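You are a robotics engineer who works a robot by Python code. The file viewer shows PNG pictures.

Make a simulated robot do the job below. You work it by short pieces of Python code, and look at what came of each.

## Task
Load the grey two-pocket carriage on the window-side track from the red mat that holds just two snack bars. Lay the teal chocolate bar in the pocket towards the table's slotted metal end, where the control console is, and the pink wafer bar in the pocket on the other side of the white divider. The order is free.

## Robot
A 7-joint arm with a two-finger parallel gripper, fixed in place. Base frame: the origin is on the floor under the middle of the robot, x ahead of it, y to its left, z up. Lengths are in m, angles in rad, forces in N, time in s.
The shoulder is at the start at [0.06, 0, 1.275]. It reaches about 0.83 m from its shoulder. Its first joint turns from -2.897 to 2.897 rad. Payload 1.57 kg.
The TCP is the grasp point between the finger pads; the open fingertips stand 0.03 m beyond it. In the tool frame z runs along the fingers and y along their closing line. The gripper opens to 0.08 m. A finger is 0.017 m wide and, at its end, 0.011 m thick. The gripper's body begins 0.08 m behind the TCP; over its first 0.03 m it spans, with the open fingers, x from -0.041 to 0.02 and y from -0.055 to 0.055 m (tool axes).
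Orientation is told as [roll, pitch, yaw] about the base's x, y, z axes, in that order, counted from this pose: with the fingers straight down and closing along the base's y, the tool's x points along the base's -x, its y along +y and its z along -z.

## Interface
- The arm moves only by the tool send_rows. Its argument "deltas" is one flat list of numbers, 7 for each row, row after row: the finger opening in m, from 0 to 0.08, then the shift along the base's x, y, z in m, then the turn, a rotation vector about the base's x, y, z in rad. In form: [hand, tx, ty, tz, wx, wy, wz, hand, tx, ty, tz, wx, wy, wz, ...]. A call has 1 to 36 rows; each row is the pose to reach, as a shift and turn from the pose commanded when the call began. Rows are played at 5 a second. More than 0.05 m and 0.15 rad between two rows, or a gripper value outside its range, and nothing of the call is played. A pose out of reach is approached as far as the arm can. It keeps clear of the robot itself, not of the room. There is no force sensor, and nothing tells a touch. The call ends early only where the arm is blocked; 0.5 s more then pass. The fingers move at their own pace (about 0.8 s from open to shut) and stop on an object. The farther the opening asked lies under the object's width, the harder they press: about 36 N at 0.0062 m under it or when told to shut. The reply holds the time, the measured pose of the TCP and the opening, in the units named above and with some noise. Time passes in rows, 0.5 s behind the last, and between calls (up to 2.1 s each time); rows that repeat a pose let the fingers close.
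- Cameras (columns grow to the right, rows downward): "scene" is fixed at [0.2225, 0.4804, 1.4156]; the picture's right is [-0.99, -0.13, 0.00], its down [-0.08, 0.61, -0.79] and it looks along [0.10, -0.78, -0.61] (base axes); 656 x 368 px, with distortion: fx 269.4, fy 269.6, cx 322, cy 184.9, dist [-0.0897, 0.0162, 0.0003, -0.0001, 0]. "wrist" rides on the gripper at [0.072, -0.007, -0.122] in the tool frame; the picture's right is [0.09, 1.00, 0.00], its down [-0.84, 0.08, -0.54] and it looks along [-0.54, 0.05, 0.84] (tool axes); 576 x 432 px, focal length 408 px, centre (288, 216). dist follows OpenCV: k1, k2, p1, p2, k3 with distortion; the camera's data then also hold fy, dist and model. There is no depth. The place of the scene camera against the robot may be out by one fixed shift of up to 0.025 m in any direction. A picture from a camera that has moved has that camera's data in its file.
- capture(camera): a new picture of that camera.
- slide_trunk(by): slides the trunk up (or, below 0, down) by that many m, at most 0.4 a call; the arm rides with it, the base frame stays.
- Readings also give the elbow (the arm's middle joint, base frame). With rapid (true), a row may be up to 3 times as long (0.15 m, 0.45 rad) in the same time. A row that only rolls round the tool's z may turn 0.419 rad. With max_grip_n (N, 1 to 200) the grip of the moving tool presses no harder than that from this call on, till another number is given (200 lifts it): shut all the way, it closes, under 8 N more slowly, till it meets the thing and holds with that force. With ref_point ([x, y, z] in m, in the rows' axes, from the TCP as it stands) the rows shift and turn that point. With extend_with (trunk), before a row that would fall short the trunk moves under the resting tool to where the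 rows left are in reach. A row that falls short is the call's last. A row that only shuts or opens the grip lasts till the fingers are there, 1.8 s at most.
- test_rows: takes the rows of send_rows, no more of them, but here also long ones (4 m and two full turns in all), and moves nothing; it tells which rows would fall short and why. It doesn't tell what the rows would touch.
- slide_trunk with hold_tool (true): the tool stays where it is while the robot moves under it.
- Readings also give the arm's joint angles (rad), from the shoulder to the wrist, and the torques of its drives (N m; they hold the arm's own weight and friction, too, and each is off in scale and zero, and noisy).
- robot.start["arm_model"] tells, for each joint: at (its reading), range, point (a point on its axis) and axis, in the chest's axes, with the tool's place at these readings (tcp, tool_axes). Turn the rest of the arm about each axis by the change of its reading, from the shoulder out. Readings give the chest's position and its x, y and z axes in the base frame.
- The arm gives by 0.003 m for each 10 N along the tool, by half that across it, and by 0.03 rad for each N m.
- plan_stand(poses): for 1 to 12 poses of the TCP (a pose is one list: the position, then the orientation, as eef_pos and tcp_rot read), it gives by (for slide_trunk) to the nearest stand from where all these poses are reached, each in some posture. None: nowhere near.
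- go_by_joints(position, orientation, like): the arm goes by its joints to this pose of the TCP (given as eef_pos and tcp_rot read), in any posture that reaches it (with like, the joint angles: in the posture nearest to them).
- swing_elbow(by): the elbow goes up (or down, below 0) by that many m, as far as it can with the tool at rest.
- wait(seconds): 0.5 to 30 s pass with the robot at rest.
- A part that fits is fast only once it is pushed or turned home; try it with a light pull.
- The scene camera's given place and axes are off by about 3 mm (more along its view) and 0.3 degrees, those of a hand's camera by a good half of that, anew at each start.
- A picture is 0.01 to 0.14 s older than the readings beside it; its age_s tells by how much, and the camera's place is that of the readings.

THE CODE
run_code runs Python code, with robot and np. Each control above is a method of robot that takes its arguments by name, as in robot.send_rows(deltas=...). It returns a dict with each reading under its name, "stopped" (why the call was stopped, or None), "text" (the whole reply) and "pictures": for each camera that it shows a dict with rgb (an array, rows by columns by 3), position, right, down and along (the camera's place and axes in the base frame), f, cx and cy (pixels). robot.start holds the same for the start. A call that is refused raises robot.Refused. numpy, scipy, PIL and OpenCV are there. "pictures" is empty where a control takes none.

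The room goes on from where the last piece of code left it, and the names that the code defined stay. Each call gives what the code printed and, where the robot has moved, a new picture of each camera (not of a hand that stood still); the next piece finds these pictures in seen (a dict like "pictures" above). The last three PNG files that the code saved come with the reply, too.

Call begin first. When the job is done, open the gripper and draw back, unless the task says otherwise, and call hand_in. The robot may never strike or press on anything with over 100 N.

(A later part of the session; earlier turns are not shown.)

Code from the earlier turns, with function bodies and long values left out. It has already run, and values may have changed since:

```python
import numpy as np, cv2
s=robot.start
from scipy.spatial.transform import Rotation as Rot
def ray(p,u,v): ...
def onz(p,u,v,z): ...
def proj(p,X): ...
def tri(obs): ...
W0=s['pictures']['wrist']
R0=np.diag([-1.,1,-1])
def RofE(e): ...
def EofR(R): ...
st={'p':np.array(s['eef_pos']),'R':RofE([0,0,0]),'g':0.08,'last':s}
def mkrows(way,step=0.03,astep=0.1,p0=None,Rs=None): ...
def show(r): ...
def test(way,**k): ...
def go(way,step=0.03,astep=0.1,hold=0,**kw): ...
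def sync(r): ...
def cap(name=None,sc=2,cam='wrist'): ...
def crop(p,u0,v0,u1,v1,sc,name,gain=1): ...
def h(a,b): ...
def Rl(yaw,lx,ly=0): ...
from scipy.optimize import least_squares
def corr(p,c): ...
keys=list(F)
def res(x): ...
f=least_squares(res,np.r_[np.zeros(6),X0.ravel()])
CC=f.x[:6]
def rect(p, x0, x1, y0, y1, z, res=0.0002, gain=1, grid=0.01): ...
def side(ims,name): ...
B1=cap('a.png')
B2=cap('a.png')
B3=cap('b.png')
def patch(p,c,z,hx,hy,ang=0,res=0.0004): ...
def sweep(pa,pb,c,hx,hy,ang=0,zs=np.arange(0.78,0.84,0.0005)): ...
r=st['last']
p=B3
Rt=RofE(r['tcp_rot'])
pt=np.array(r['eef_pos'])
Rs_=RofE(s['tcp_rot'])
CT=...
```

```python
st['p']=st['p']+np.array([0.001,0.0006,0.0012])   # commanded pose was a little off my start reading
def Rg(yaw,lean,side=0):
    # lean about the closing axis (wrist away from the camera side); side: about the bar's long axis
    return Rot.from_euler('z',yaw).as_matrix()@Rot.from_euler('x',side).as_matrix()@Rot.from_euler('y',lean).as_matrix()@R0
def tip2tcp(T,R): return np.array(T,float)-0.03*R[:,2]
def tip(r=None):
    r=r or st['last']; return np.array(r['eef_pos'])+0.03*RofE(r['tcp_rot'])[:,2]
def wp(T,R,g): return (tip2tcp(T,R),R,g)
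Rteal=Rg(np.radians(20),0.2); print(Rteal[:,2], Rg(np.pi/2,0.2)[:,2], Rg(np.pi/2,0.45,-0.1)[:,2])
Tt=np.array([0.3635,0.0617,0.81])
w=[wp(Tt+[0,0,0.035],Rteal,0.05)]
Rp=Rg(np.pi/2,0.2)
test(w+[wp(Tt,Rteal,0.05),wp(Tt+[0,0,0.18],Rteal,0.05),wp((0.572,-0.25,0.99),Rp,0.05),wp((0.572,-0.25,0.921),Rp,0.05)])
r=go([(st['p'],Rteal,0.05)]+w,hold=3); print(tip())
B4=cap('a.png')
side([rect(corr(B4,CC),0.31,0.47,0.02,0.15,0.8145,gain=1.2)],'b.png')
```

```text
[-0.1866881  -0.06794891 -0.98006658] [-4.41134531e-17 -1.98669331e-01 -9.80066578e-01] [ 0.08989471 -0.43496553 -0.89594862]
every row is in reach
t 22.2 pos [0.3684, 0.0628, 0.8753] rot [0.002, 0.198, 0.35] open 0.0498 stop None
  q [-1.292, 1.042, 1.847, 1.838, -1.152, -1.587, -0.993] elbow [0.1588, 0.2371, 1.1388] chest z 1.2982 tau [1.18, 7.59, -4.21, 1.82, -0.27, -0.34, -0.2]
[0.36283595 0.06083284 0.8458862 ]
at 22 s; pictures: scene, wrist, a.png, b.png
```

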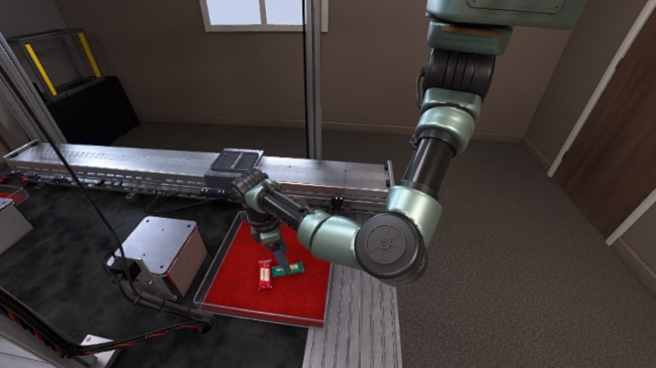

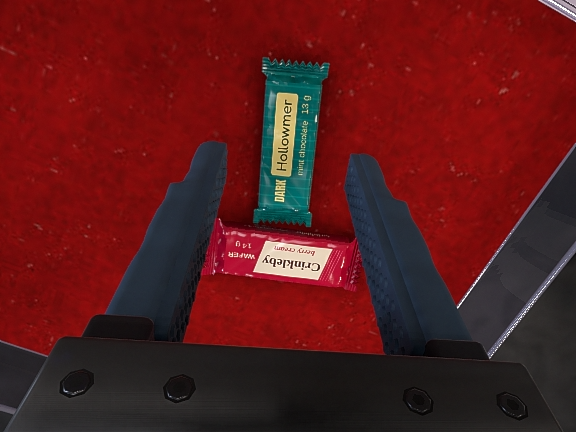

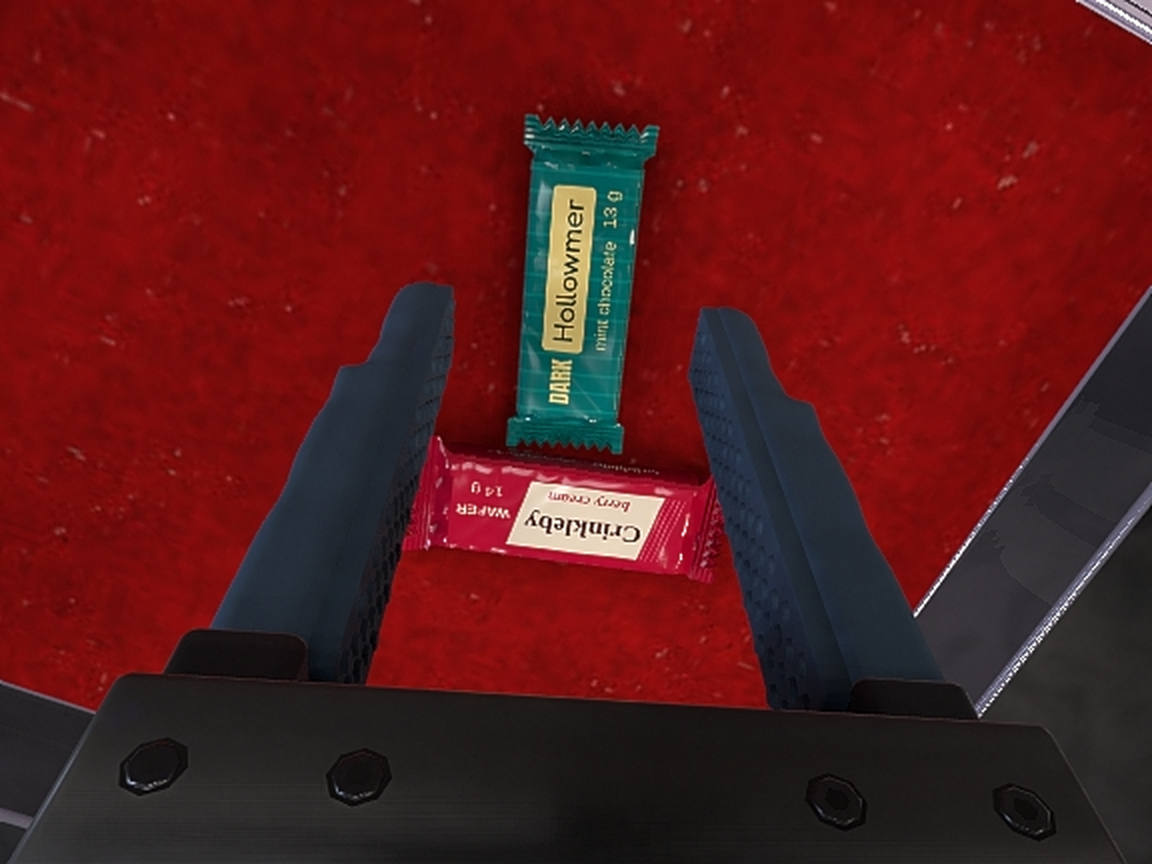

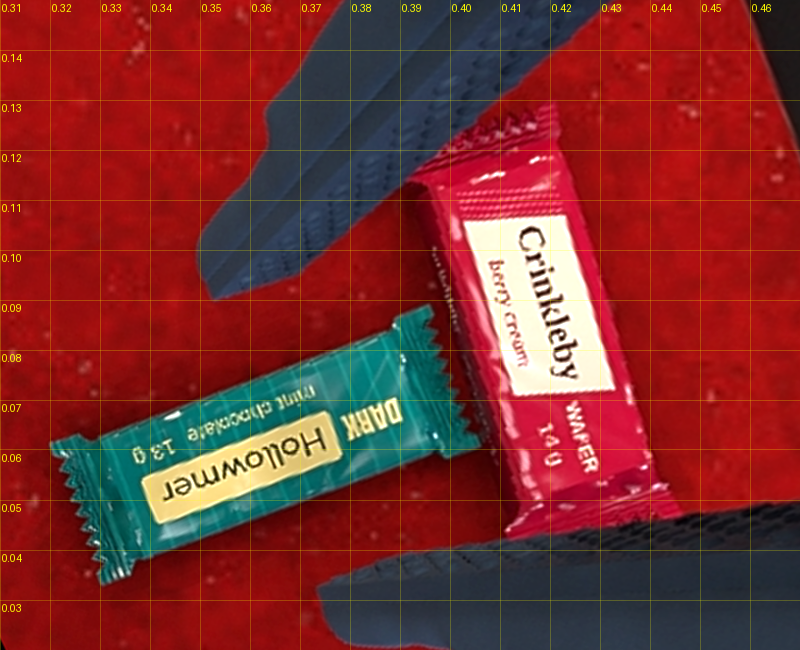

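```python
b4=corr(B4,CC);b3=corr(B3,CC);b2=corr(B2,CC)
for nm,c,hx,hy in [('teal',(0.362,0.06),0.015,0.008),('mat',(0.34,0.10),0.01,0.015),('mat',(0.345,0.015),0.015,0.012),('mat',(0.30,0.05),0.015,0.02)]:
    print(nm,sweep(b4,b3,c,hx,hy),sweep(b4,b2,c,hx,hy))
Tt=np.array([0.3632,0.0617,0.81])
for z in (0.820,0.815,0.812,0.810):
    r=go([wp([Tt[0],Tt[1],z],Rteal,0.05)],step=0.01,hold=2); print('   cmd',z,'tip',tip().round(4))
B5=cap('a.png')
```

```text
teal (np.float64(0.8145), np.float64(0.83)) (np.float64(0.813), np.float64(0.66))
mat (np.float64(0.805), np.float64(0.37)) (np.float64(0.8065), np.float64(0.79))
mat (np.float64(0.807), np.float64(0.82)) (np.float64(0.8065), np.float64(0.77))
mat (np.float64(0.806), np.float64(0.18)) (np.float64(0.8285), np.float64(0.05))
t 23.3 pos [0.3686, 0.0643, 0.8496] rot [0.0, 0.199, 0.349] open 0.0498 stop None
  q [-1.29, 1.009, 1.883, 1.78, -1.112, -1.541, -0.963] elbow [0.1569, 0.2323, 1.1304] chest z 1.2982 tau [0.97, 6.94, -4.24, 2.3, -0.2, -0.24, -0.15]
   cmd 0.82 tip [0.363  0.0623 0.8202]
t 24.0 pos [0.3681, 0.063, 0.8436] rot [0.0, 0.199, 0.349] open 0.0498 stop None
  q [-1.288, 1.002, 1.888, 1.766, -1.105, -1.531, -0.956] elbow [0.1557, 0.2297, 1.126] chest z 1.2982 tau [0.61, 7.3, -4.06, 2.76, -0.17, -0.3, -0.17]
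   cmd 0.815 tip [0.3625 0.061  0.8142]
t 24.7 pos [0.3682, 0.063, 0.8407] rot [0.0, 0.199, 0.349] open 0.0498 stop None
  q [-1.285, 0.995, 1.892, 1.759, -1.1, -1.525, -0.956] elbow [0.158, 0.2291, 1.126] chest z 1.2982 tau [0.23, 7.56, -4.05, 2.53, -0.17, -0.31, -0.15]
   cmd 0.812 tip [0.3626 0.061  0.8113]
t 25.4 pos [0.3695, 0.0625, 0.8398] rot [0.002, 0.195, 0.349] open 0.0498 stop None
  q [-1.281, 0.993, 1.892, 1.751, -1.096, -1.522, -0.951] elbow [0.1604, 0.2283, 1.1282] chest z 1.2982 tau [0.5, 7.31, -3.98, 2.47, -0.19, -0.3, -0.17]
   cmd 0.81 tip [0.364  0.0606 0.8104]
at 25 s; pictures: scene, wrist, a.png
```

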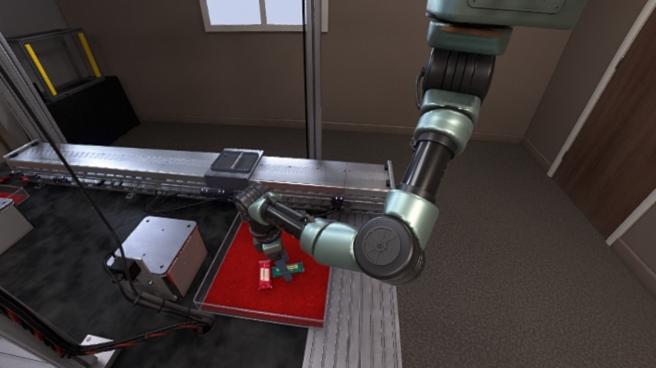

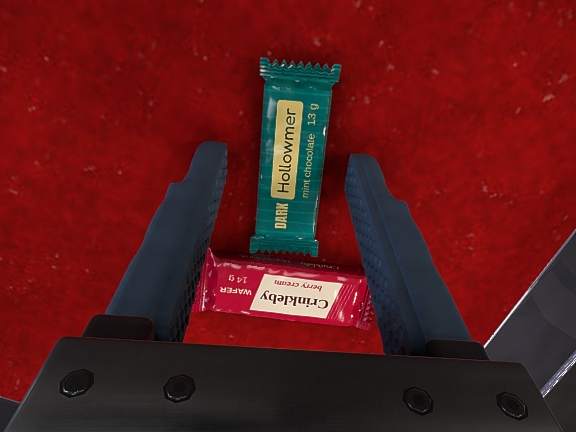

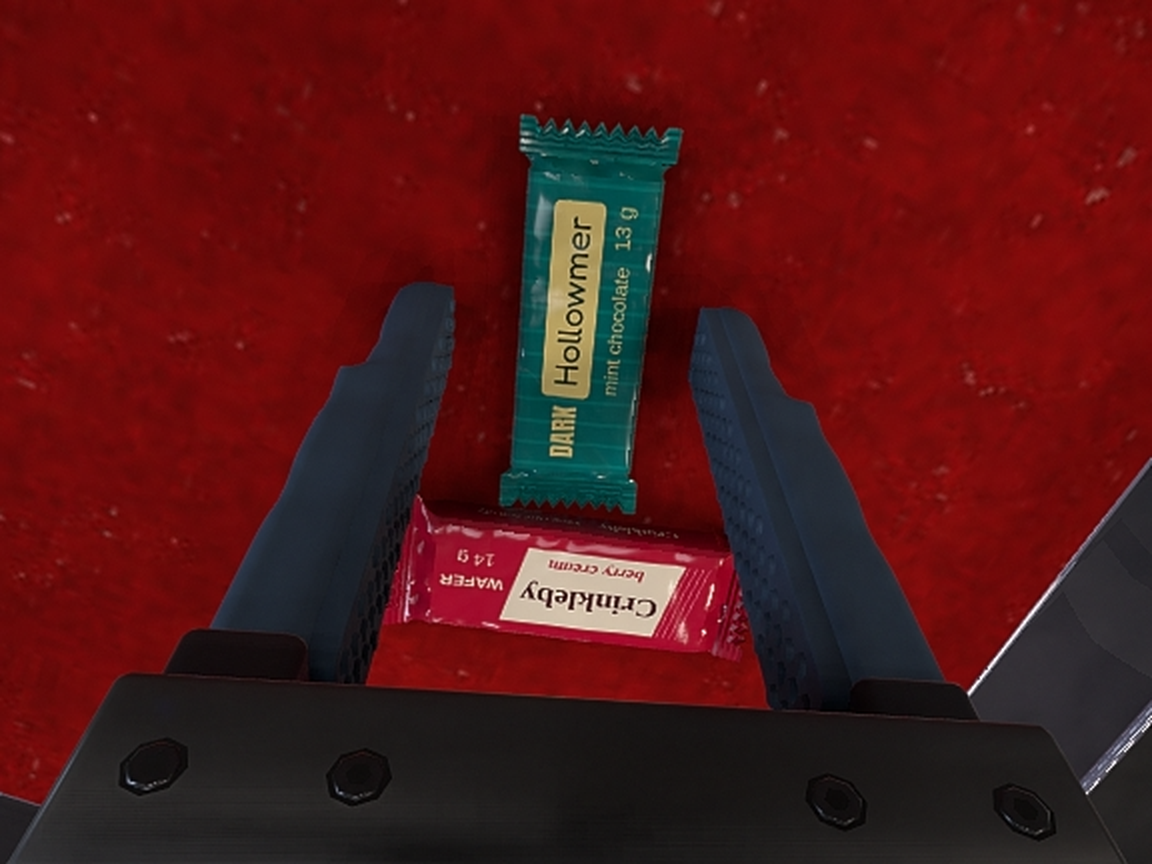

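```python
Tg=np.array([0.3630,0.0625,0.8085])
r=go([wp(Tg,Rteal,0.05)],step=0.01,hold=2); print('tip',tip().round(4))
r=go([wp(Tg,Rteal,0.0)],hold=8,max_grip_n=8); print('tip',tip().round(4))
B6=cap('a.png')
```

```text
t 26.1 pos [0.3687, 0.064, 0.8385] rot [0.002, 0.195, 0.349] open 0.0498 stop None
  q [-1.283, 0.991, 1.894, 1.747, -1.096, -1.518, -0.948] elbow [0.1587, 0.2263, 1.1263] chest z 1.2982 tau [0.59, 7.23, -4.11, 2.33, -0.2, -0.31, -0.17]
tip [0.3632 0.0621 0.8091]
t 29.7 pos [0.3686, 0.0639, 0.8385] rot [0.003, 0.197, 0.349] open 0.0262 stop None
  q [-1.283, 0.991, 1.894, 1.747, -1.096, -1.52, -0.949] elbow [0.1587, 0.2263, 1.1263] chest z 1.2982 tau [0.51, 7.65, -4.0, 2.46, -0.22, -0.28, -0.13]
tip [0.3631 0.062  0.8091]
at 30 s; pictures: scene, wrist, a.png
```

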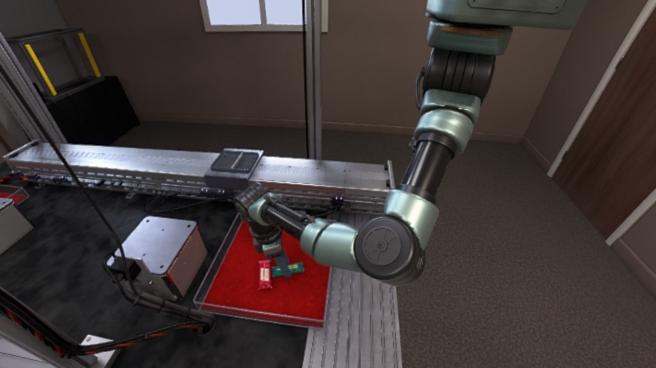

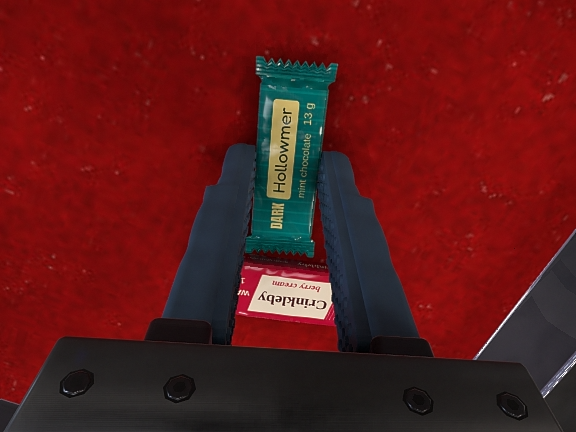

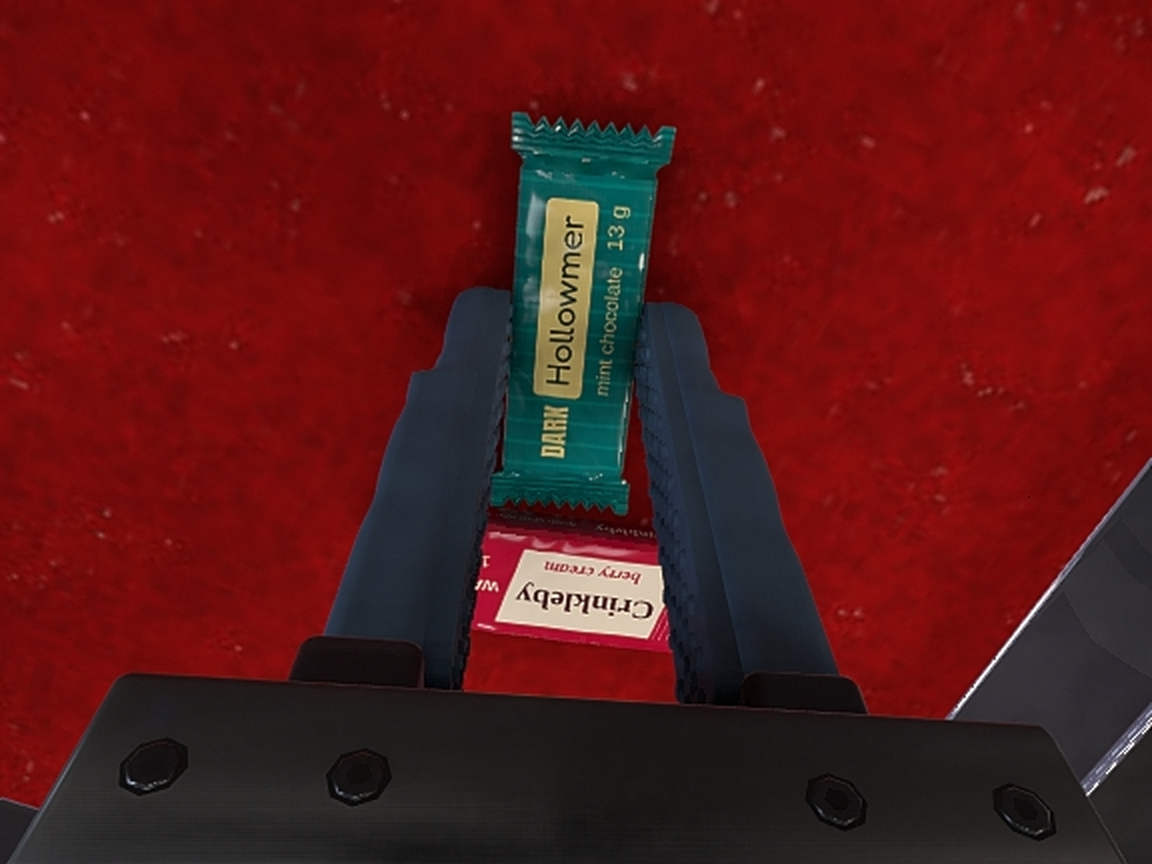

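```python
ax=np.array([np.cos(np.radians(20)),np.sin(np.radians(20)),0])
r=go([wp(Tg-0.003*ax+[0,0,0.004],Rteal,0.0),wp(Tg-0.006*ax+[0,0,0.04],Rteal,0.0)],step=0.008,hold=1); print('tip',tip().round(4))
B7=cap('a.png')
```

```text
t 31.3 pos [0.3623, 0.0615, 0.8788] rot [0.001, 0.196, 0.349] open 0.0262 stop None
  q [-1.311, 1.052, 1.859, 1.874, -1.155, -1.588, -1.009] elbow [0.1522, 0.2406, 1.142] chest z 1.2974 tau [0.23, 7.88, -4.01, 2.37, -0.25, -0.34, -0.18]
tip [0.3568 0.0595 0.8494]
at 31 s; pictures: scene, wrist, a.png
```

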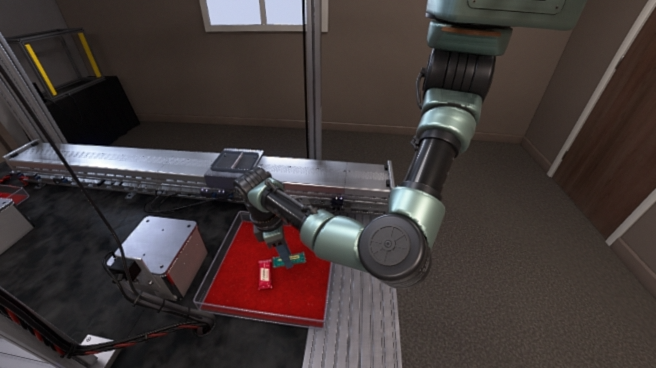

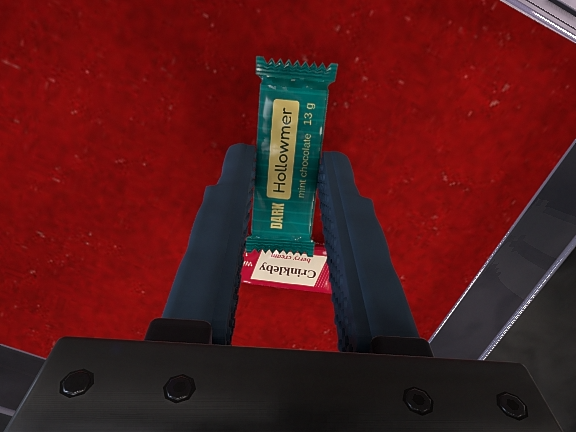

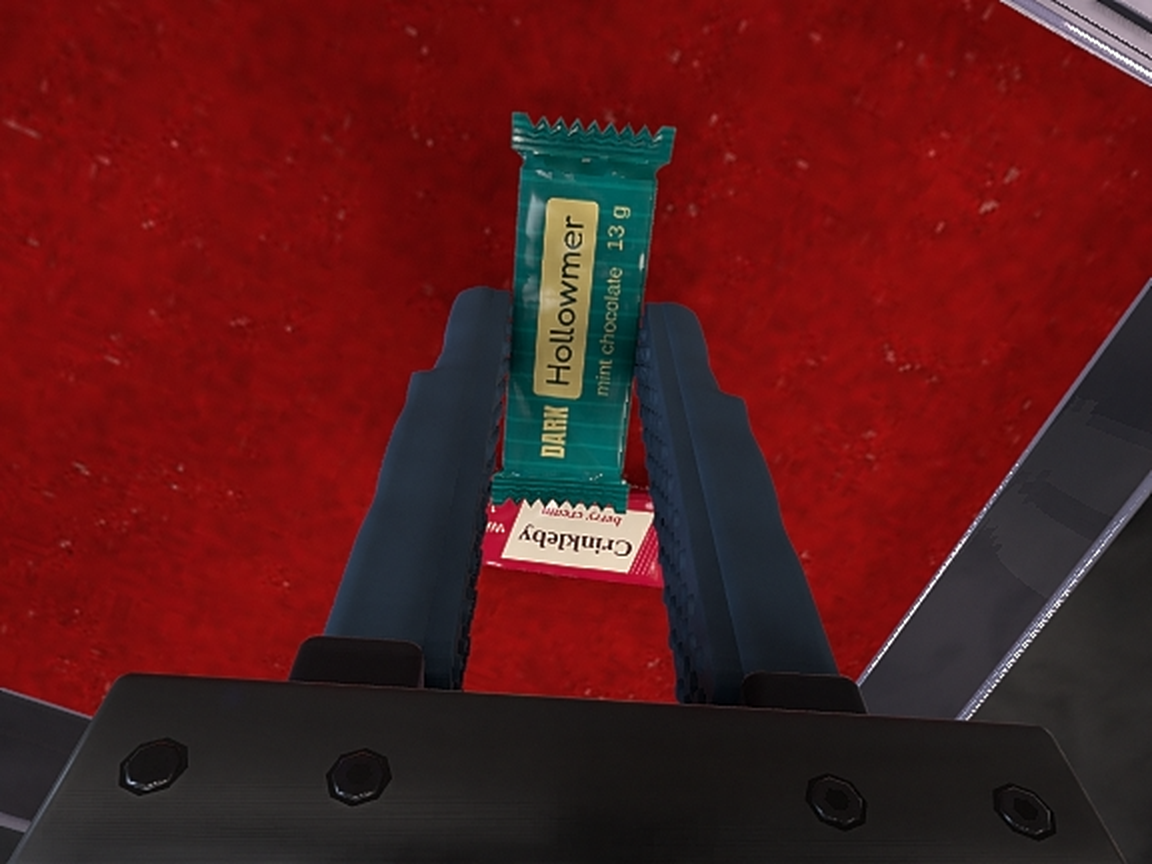

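```python
w=[wp((0.36,0.06,0.99),Rteal,0.0),wp((0.50,-0.15,0.99),Rg(1.2,0.2),0.0),wp((0.572,-0.25,0.98),Rp,0.0),wp((0.572,-0.25,0.955),Rp,0.0)]
test(w,step=0.025)
r=go(w,step=0.025,hold=3); print('tip',tip().round(4))
C1=cap('a.png')
side([rect(corr(C1,CC),0.52,0.69,-0.32,-0.18,z,gain=1.4) for z in (0.92,0.961)],'b.png')
```

```text
every row is in reach
t 36.3 pos [0.5707, -0.245, 0.9843] rot [-0.001, 0.199, 1.572] open 0.0262 stop None
  q [-0.119, 1.276, 1.372, 0.99, -1.349, -1.421, -2.403] elbow [0.3488, 0.0047, 1.2155] chest z 1.2971 tau [0.39, 13.2, -3.99, 1.69, -0.14, 0.01, -0.19]
tip [ 0.5707 -0.2509  0.9549]
at 36 s; pictures: scene, wrist, a.png, b.png
```

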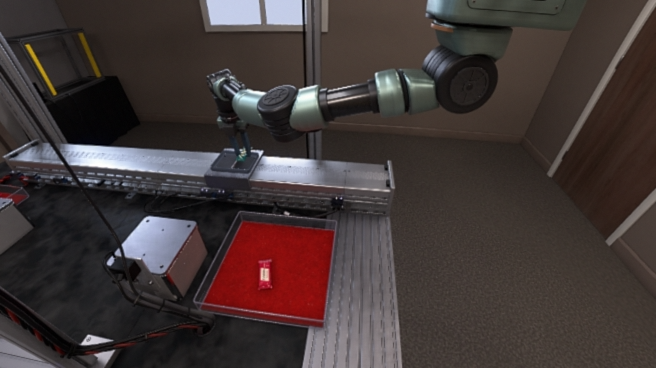

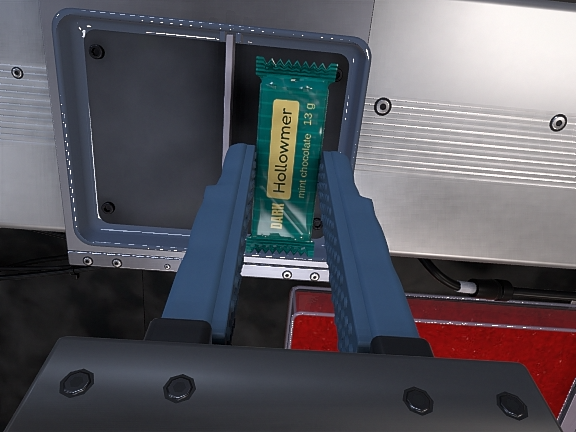

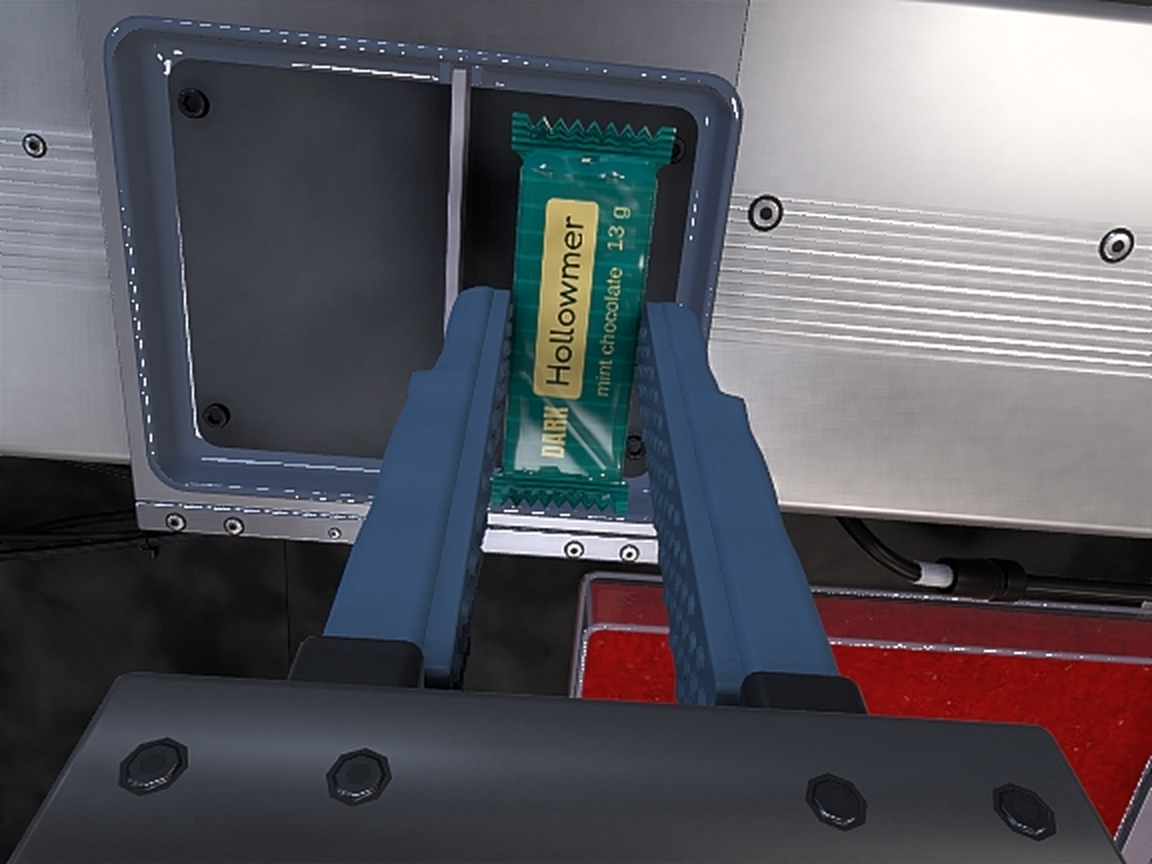

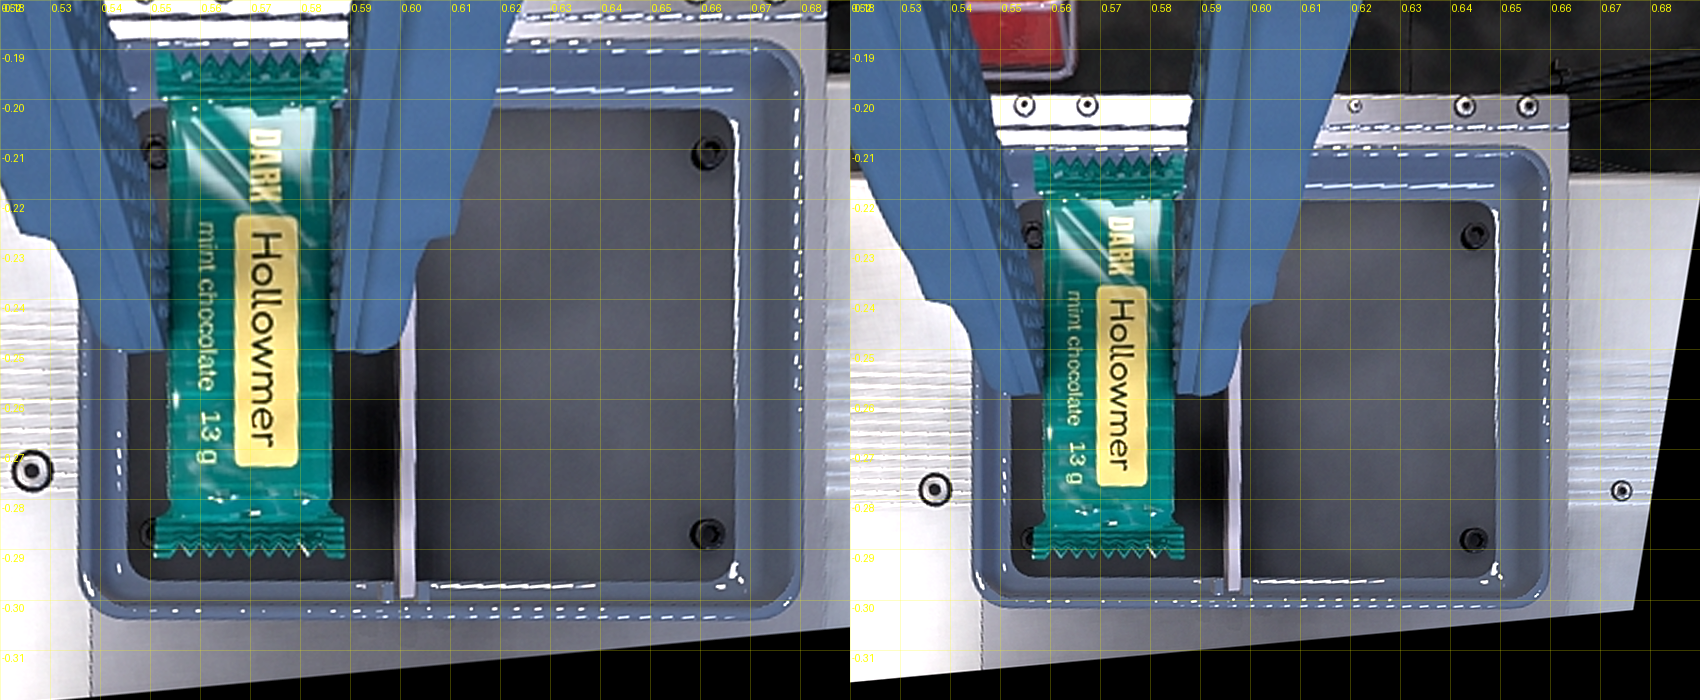

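```python
XB=dict(zip(keys,f.x[6:].reshape(-1,3)))
def loc(p,obs):
    # shift of the true camera against its told place, from carriage features
    pc=corr(p,CC)
    def rs(x):
        q=dict(pc);M=Rot.from_rotvec(x[3:]).as_matrix()
        q['position']=pc['position']+x[:3]
        for k in('right','down','along'):q[k]=M@pc[k]
        return np.r_[np.concatenate([(proj(q,XB[k])-h(*uv))/0.7 for k,uv in obs.items()]),x[:3]/0.0015,x[3:]/0.003]
    o=least_squares(rs,np.zeros(6));M=Rot.from_rotvec(o.x[3:]).as_matrix()
    Tc=np.array([CT['right'],CT['down'],CT['along']])@(np.array([0,0,0.03])-CT['position'])
    Tn=p['position']+np.array([p['right'],p['down'],p['along']]).T@Tc
    print('shift',o.x.round(4),'res',o.fun[:-6].std().round(2),'tip',(pc['position']+o.x[:3]+M@(Tn-pc['position'])).round(4))
loc(C1,{'s+-':(193,103),'s++':(216,415),'div-':(459,70),'track':(765,213),'track2':(34,145),'pl3':(629,553),'pl4':(574,550)})
r=go([wp((0.572,-0.2478,0.95),Rp,0.0),wp((0.572,-0.2478,0.936),Rp,0.0)],step=0.006,hold=3); print('tip',tip().round(4))
C2=cap('a.png')
side([rect(corr(C2,CC),0.52,0.69,-0.32,-0.18,z,gain=1.4) for z in (0.92,0.934)],'b.png')
```

```text
shift [ 0.0007 -0.0012 -0.0004 -0.0009  0.     -0.0001] res 0.33 tip [ 0.5716 -0.2512  0.9562]
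t 37.8 pos [0.5727, -0.2419, 0.9649] rot [-0.001, 0.199, 1.572] open 0.0262 stop None
  q [-0.113, 1.258, 1.407, 0.955, -1.36, -1.374, -2.379] elbow [0.3492, 0.0037, 1.212] chest z 1.2985 tau [0.38, 13.04, -4.02, 1.68, -0.16, -0.03, -0.17]
tip [ 0.5727 -0.2478  0.9355]
at 38 s; pictures: scene, wrist, a.png, b.png
```

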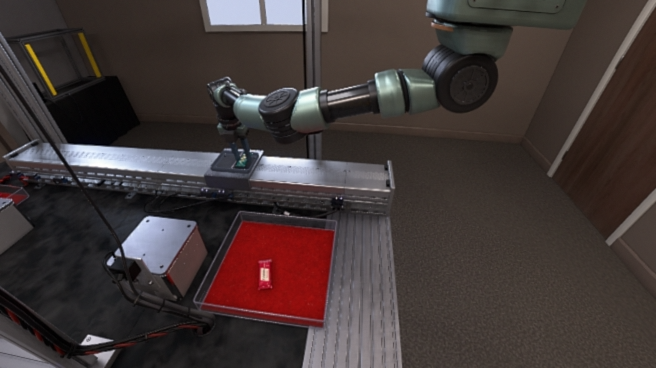

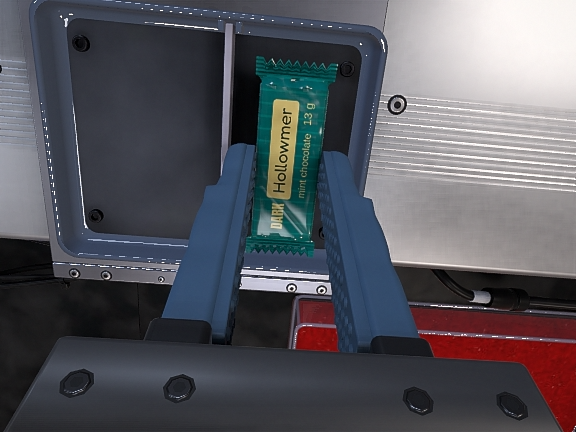

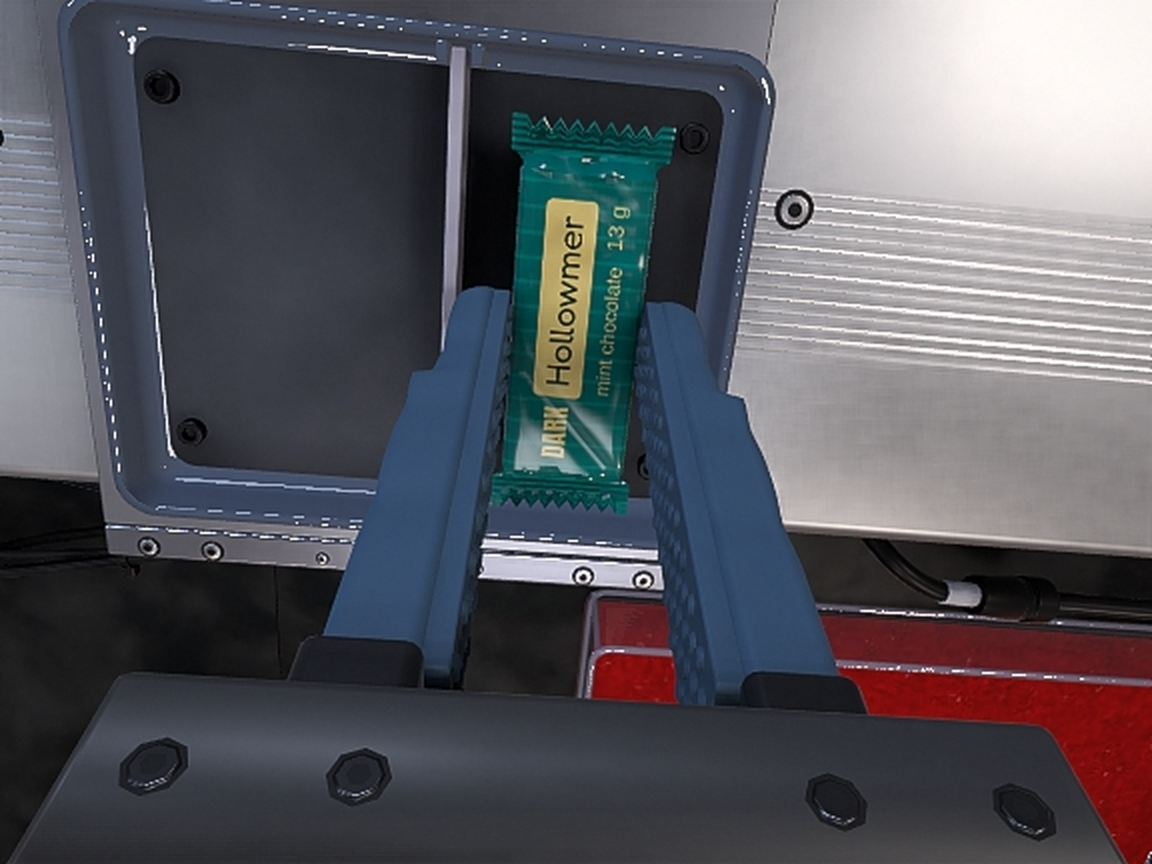

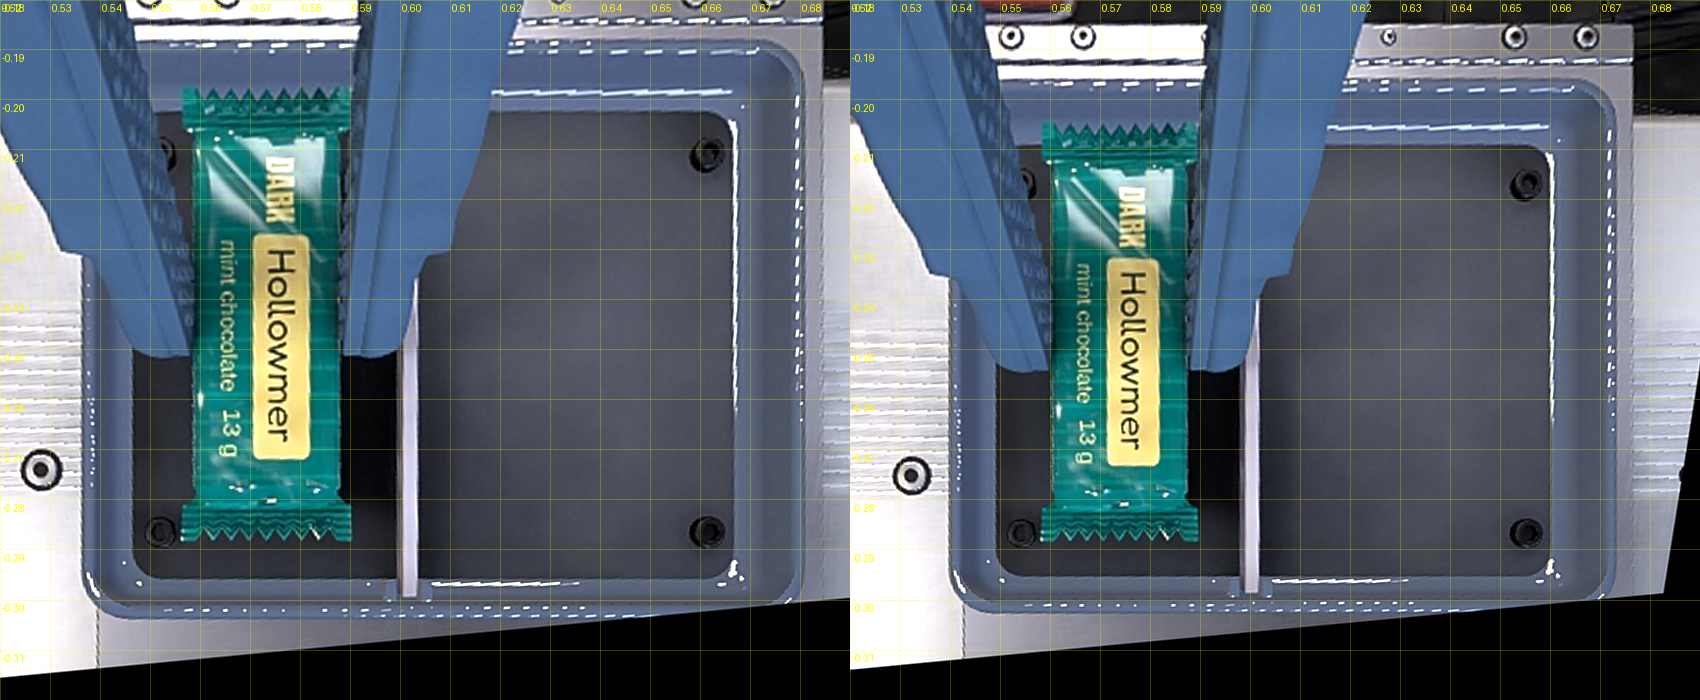

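```python
loc(C2,{'s+-':(161,87),'s++':(191,432),'div-':(458,47),'track':(794,210),'s--':(694,137),'pl3':(644,580),'pl4':(583,576)})
r=go([wp((0.5702,-0.2488,0.936),Rp,0.0),wp((0.5702,-0.2488,0.927),Rp,0.0)],step=0.004,hold=3); print('tip',tip().round(4))
C3=cap('a.png')
side([rect(corr(C3,CC),0.52,0.69,-0.32,-0.18,z,gain=1.4) for z in (0.92,0.93)],'b.png')
```

```text
shift [ 0.0002 -0.0014  0.0012 -0.0008  0.0011 -0.0026] res 0.81 tip [ 0.5735 -0.2479  0.9365]
t 39.3 pos [0.5705, -0.2416, 0.956] rot [-0.001, 0.199, 1.572] open 0.0262 stop None
  q [-0.115, 1.243, 1.41, 0.96, -1.349, -1.363, -2.382] elbow [0.3496, 0.0043, 1.2071] chest z 1.2985 tau [0.62, 13.45, -4.0, 1.47, -0.18, 0.02, -0.14]
tip [ 0.5705 -0.2475  0.9266]
at 39 s; pictures: scene, wrist, a.png, b.png
```

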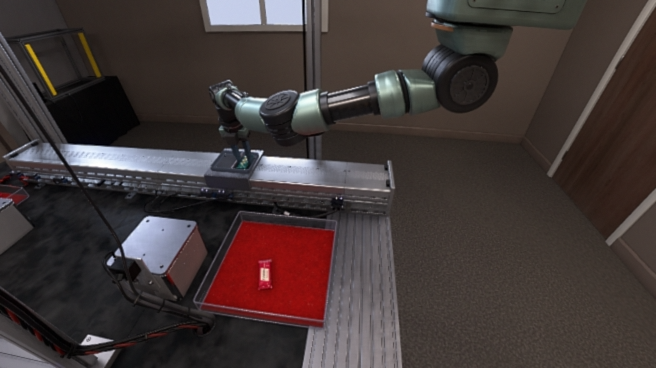

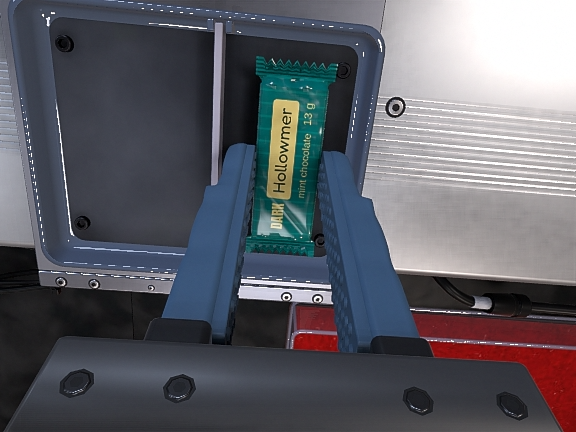

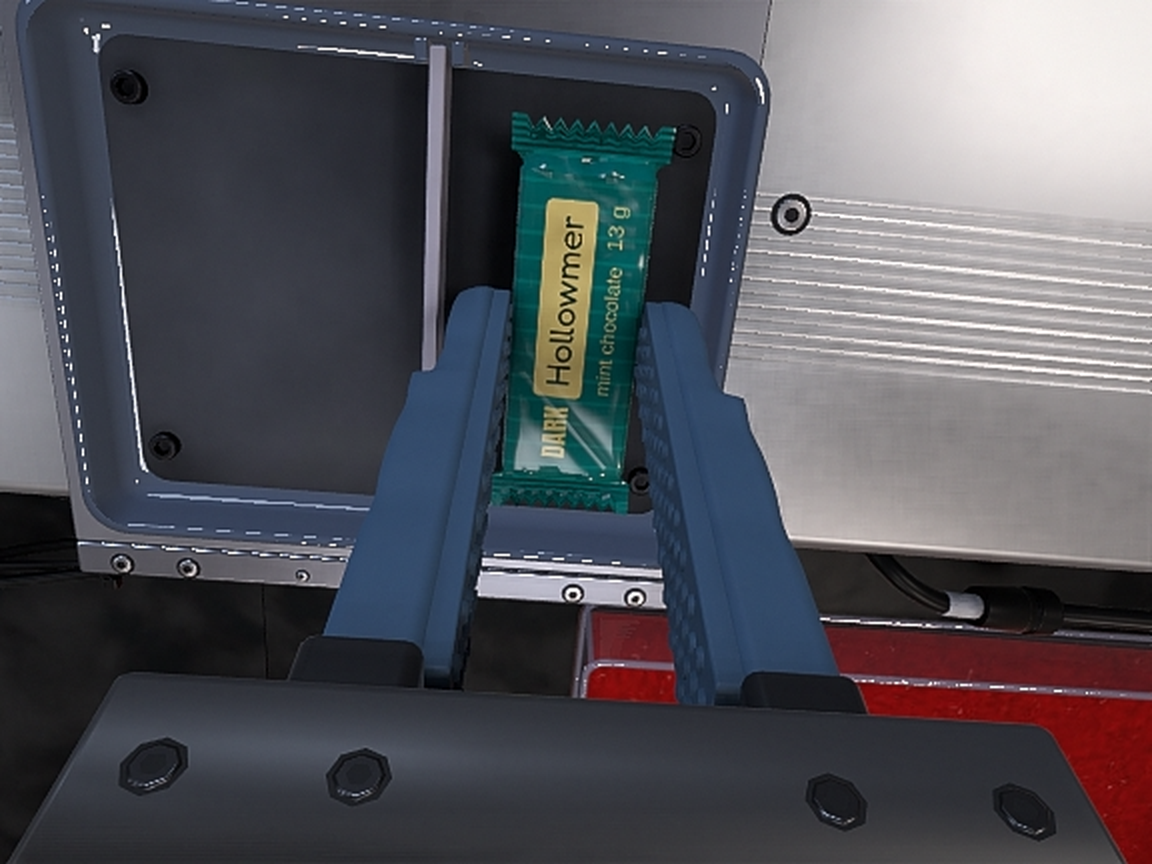

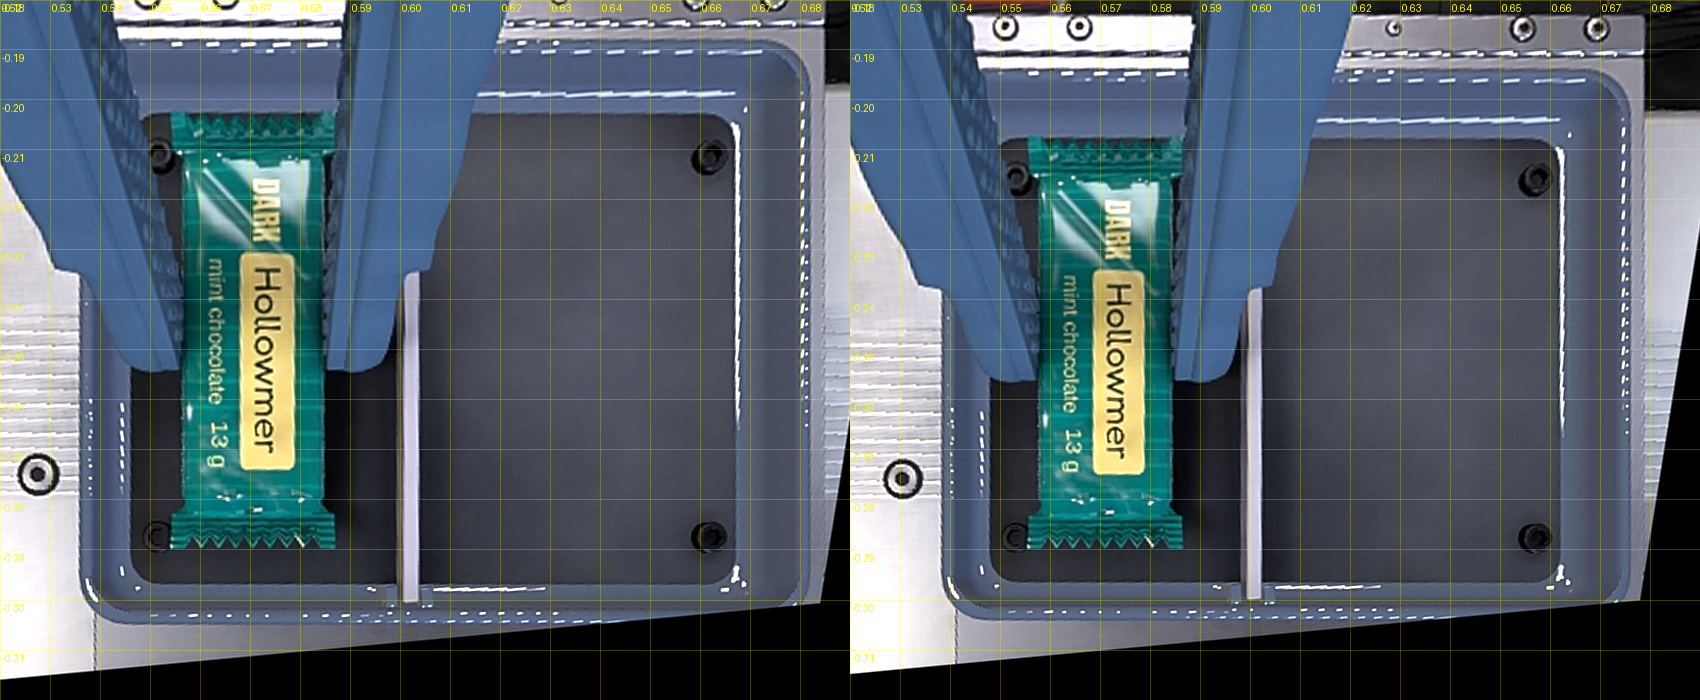

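```python
for z in (0.924,0.9218):
    r=go([wp((0.5707,-0.2492,z),Rp,0.0)],step=0.004,hold=3); print('tip',tip().round(4))
C4=cap('a.png')
side([rect(corr(C4,CC),0.52,0.69,-0.32,-0.18,z,gain=1.4) for z in (0.92,0.93)],'b.png')
```

```text
t 40.2 pos [0.5713, -0.2435, 0.9544] rot [-0.001, 0.199, 1.572] open 0.0262 stop None
  q [-0.108, 1.239, 1.41, 0.944, -1.347, -1.358, -2.374] elbow [0.347, 0.0009, 1.2073] chest z 1.2985 tau [0.66, 12.92, -3.89, 1.48, -0.2, -0.04, -0.14]
tip [ 0.5713 -0.2494  0.925 ]
t 41.1 pos [0.5713, -0.2435, 0.9543] rot [-0.001, 0.199, 1.572] open 0.0262 stop None
  q [-0.106, 1.239, 1.408, 0.939, -1.347, -1.358, -2.372] elbow [0.3455, 0.0009, 1.2069] chest z 1.2985 tau [0.72, 10.82, -2.84, 0.85, -0.01, -0.05, -0.1]
tip [ 0.5713 -0.2494  0.9249]
at 41 s; pictures: scene, wrist, a.png, b.png
```

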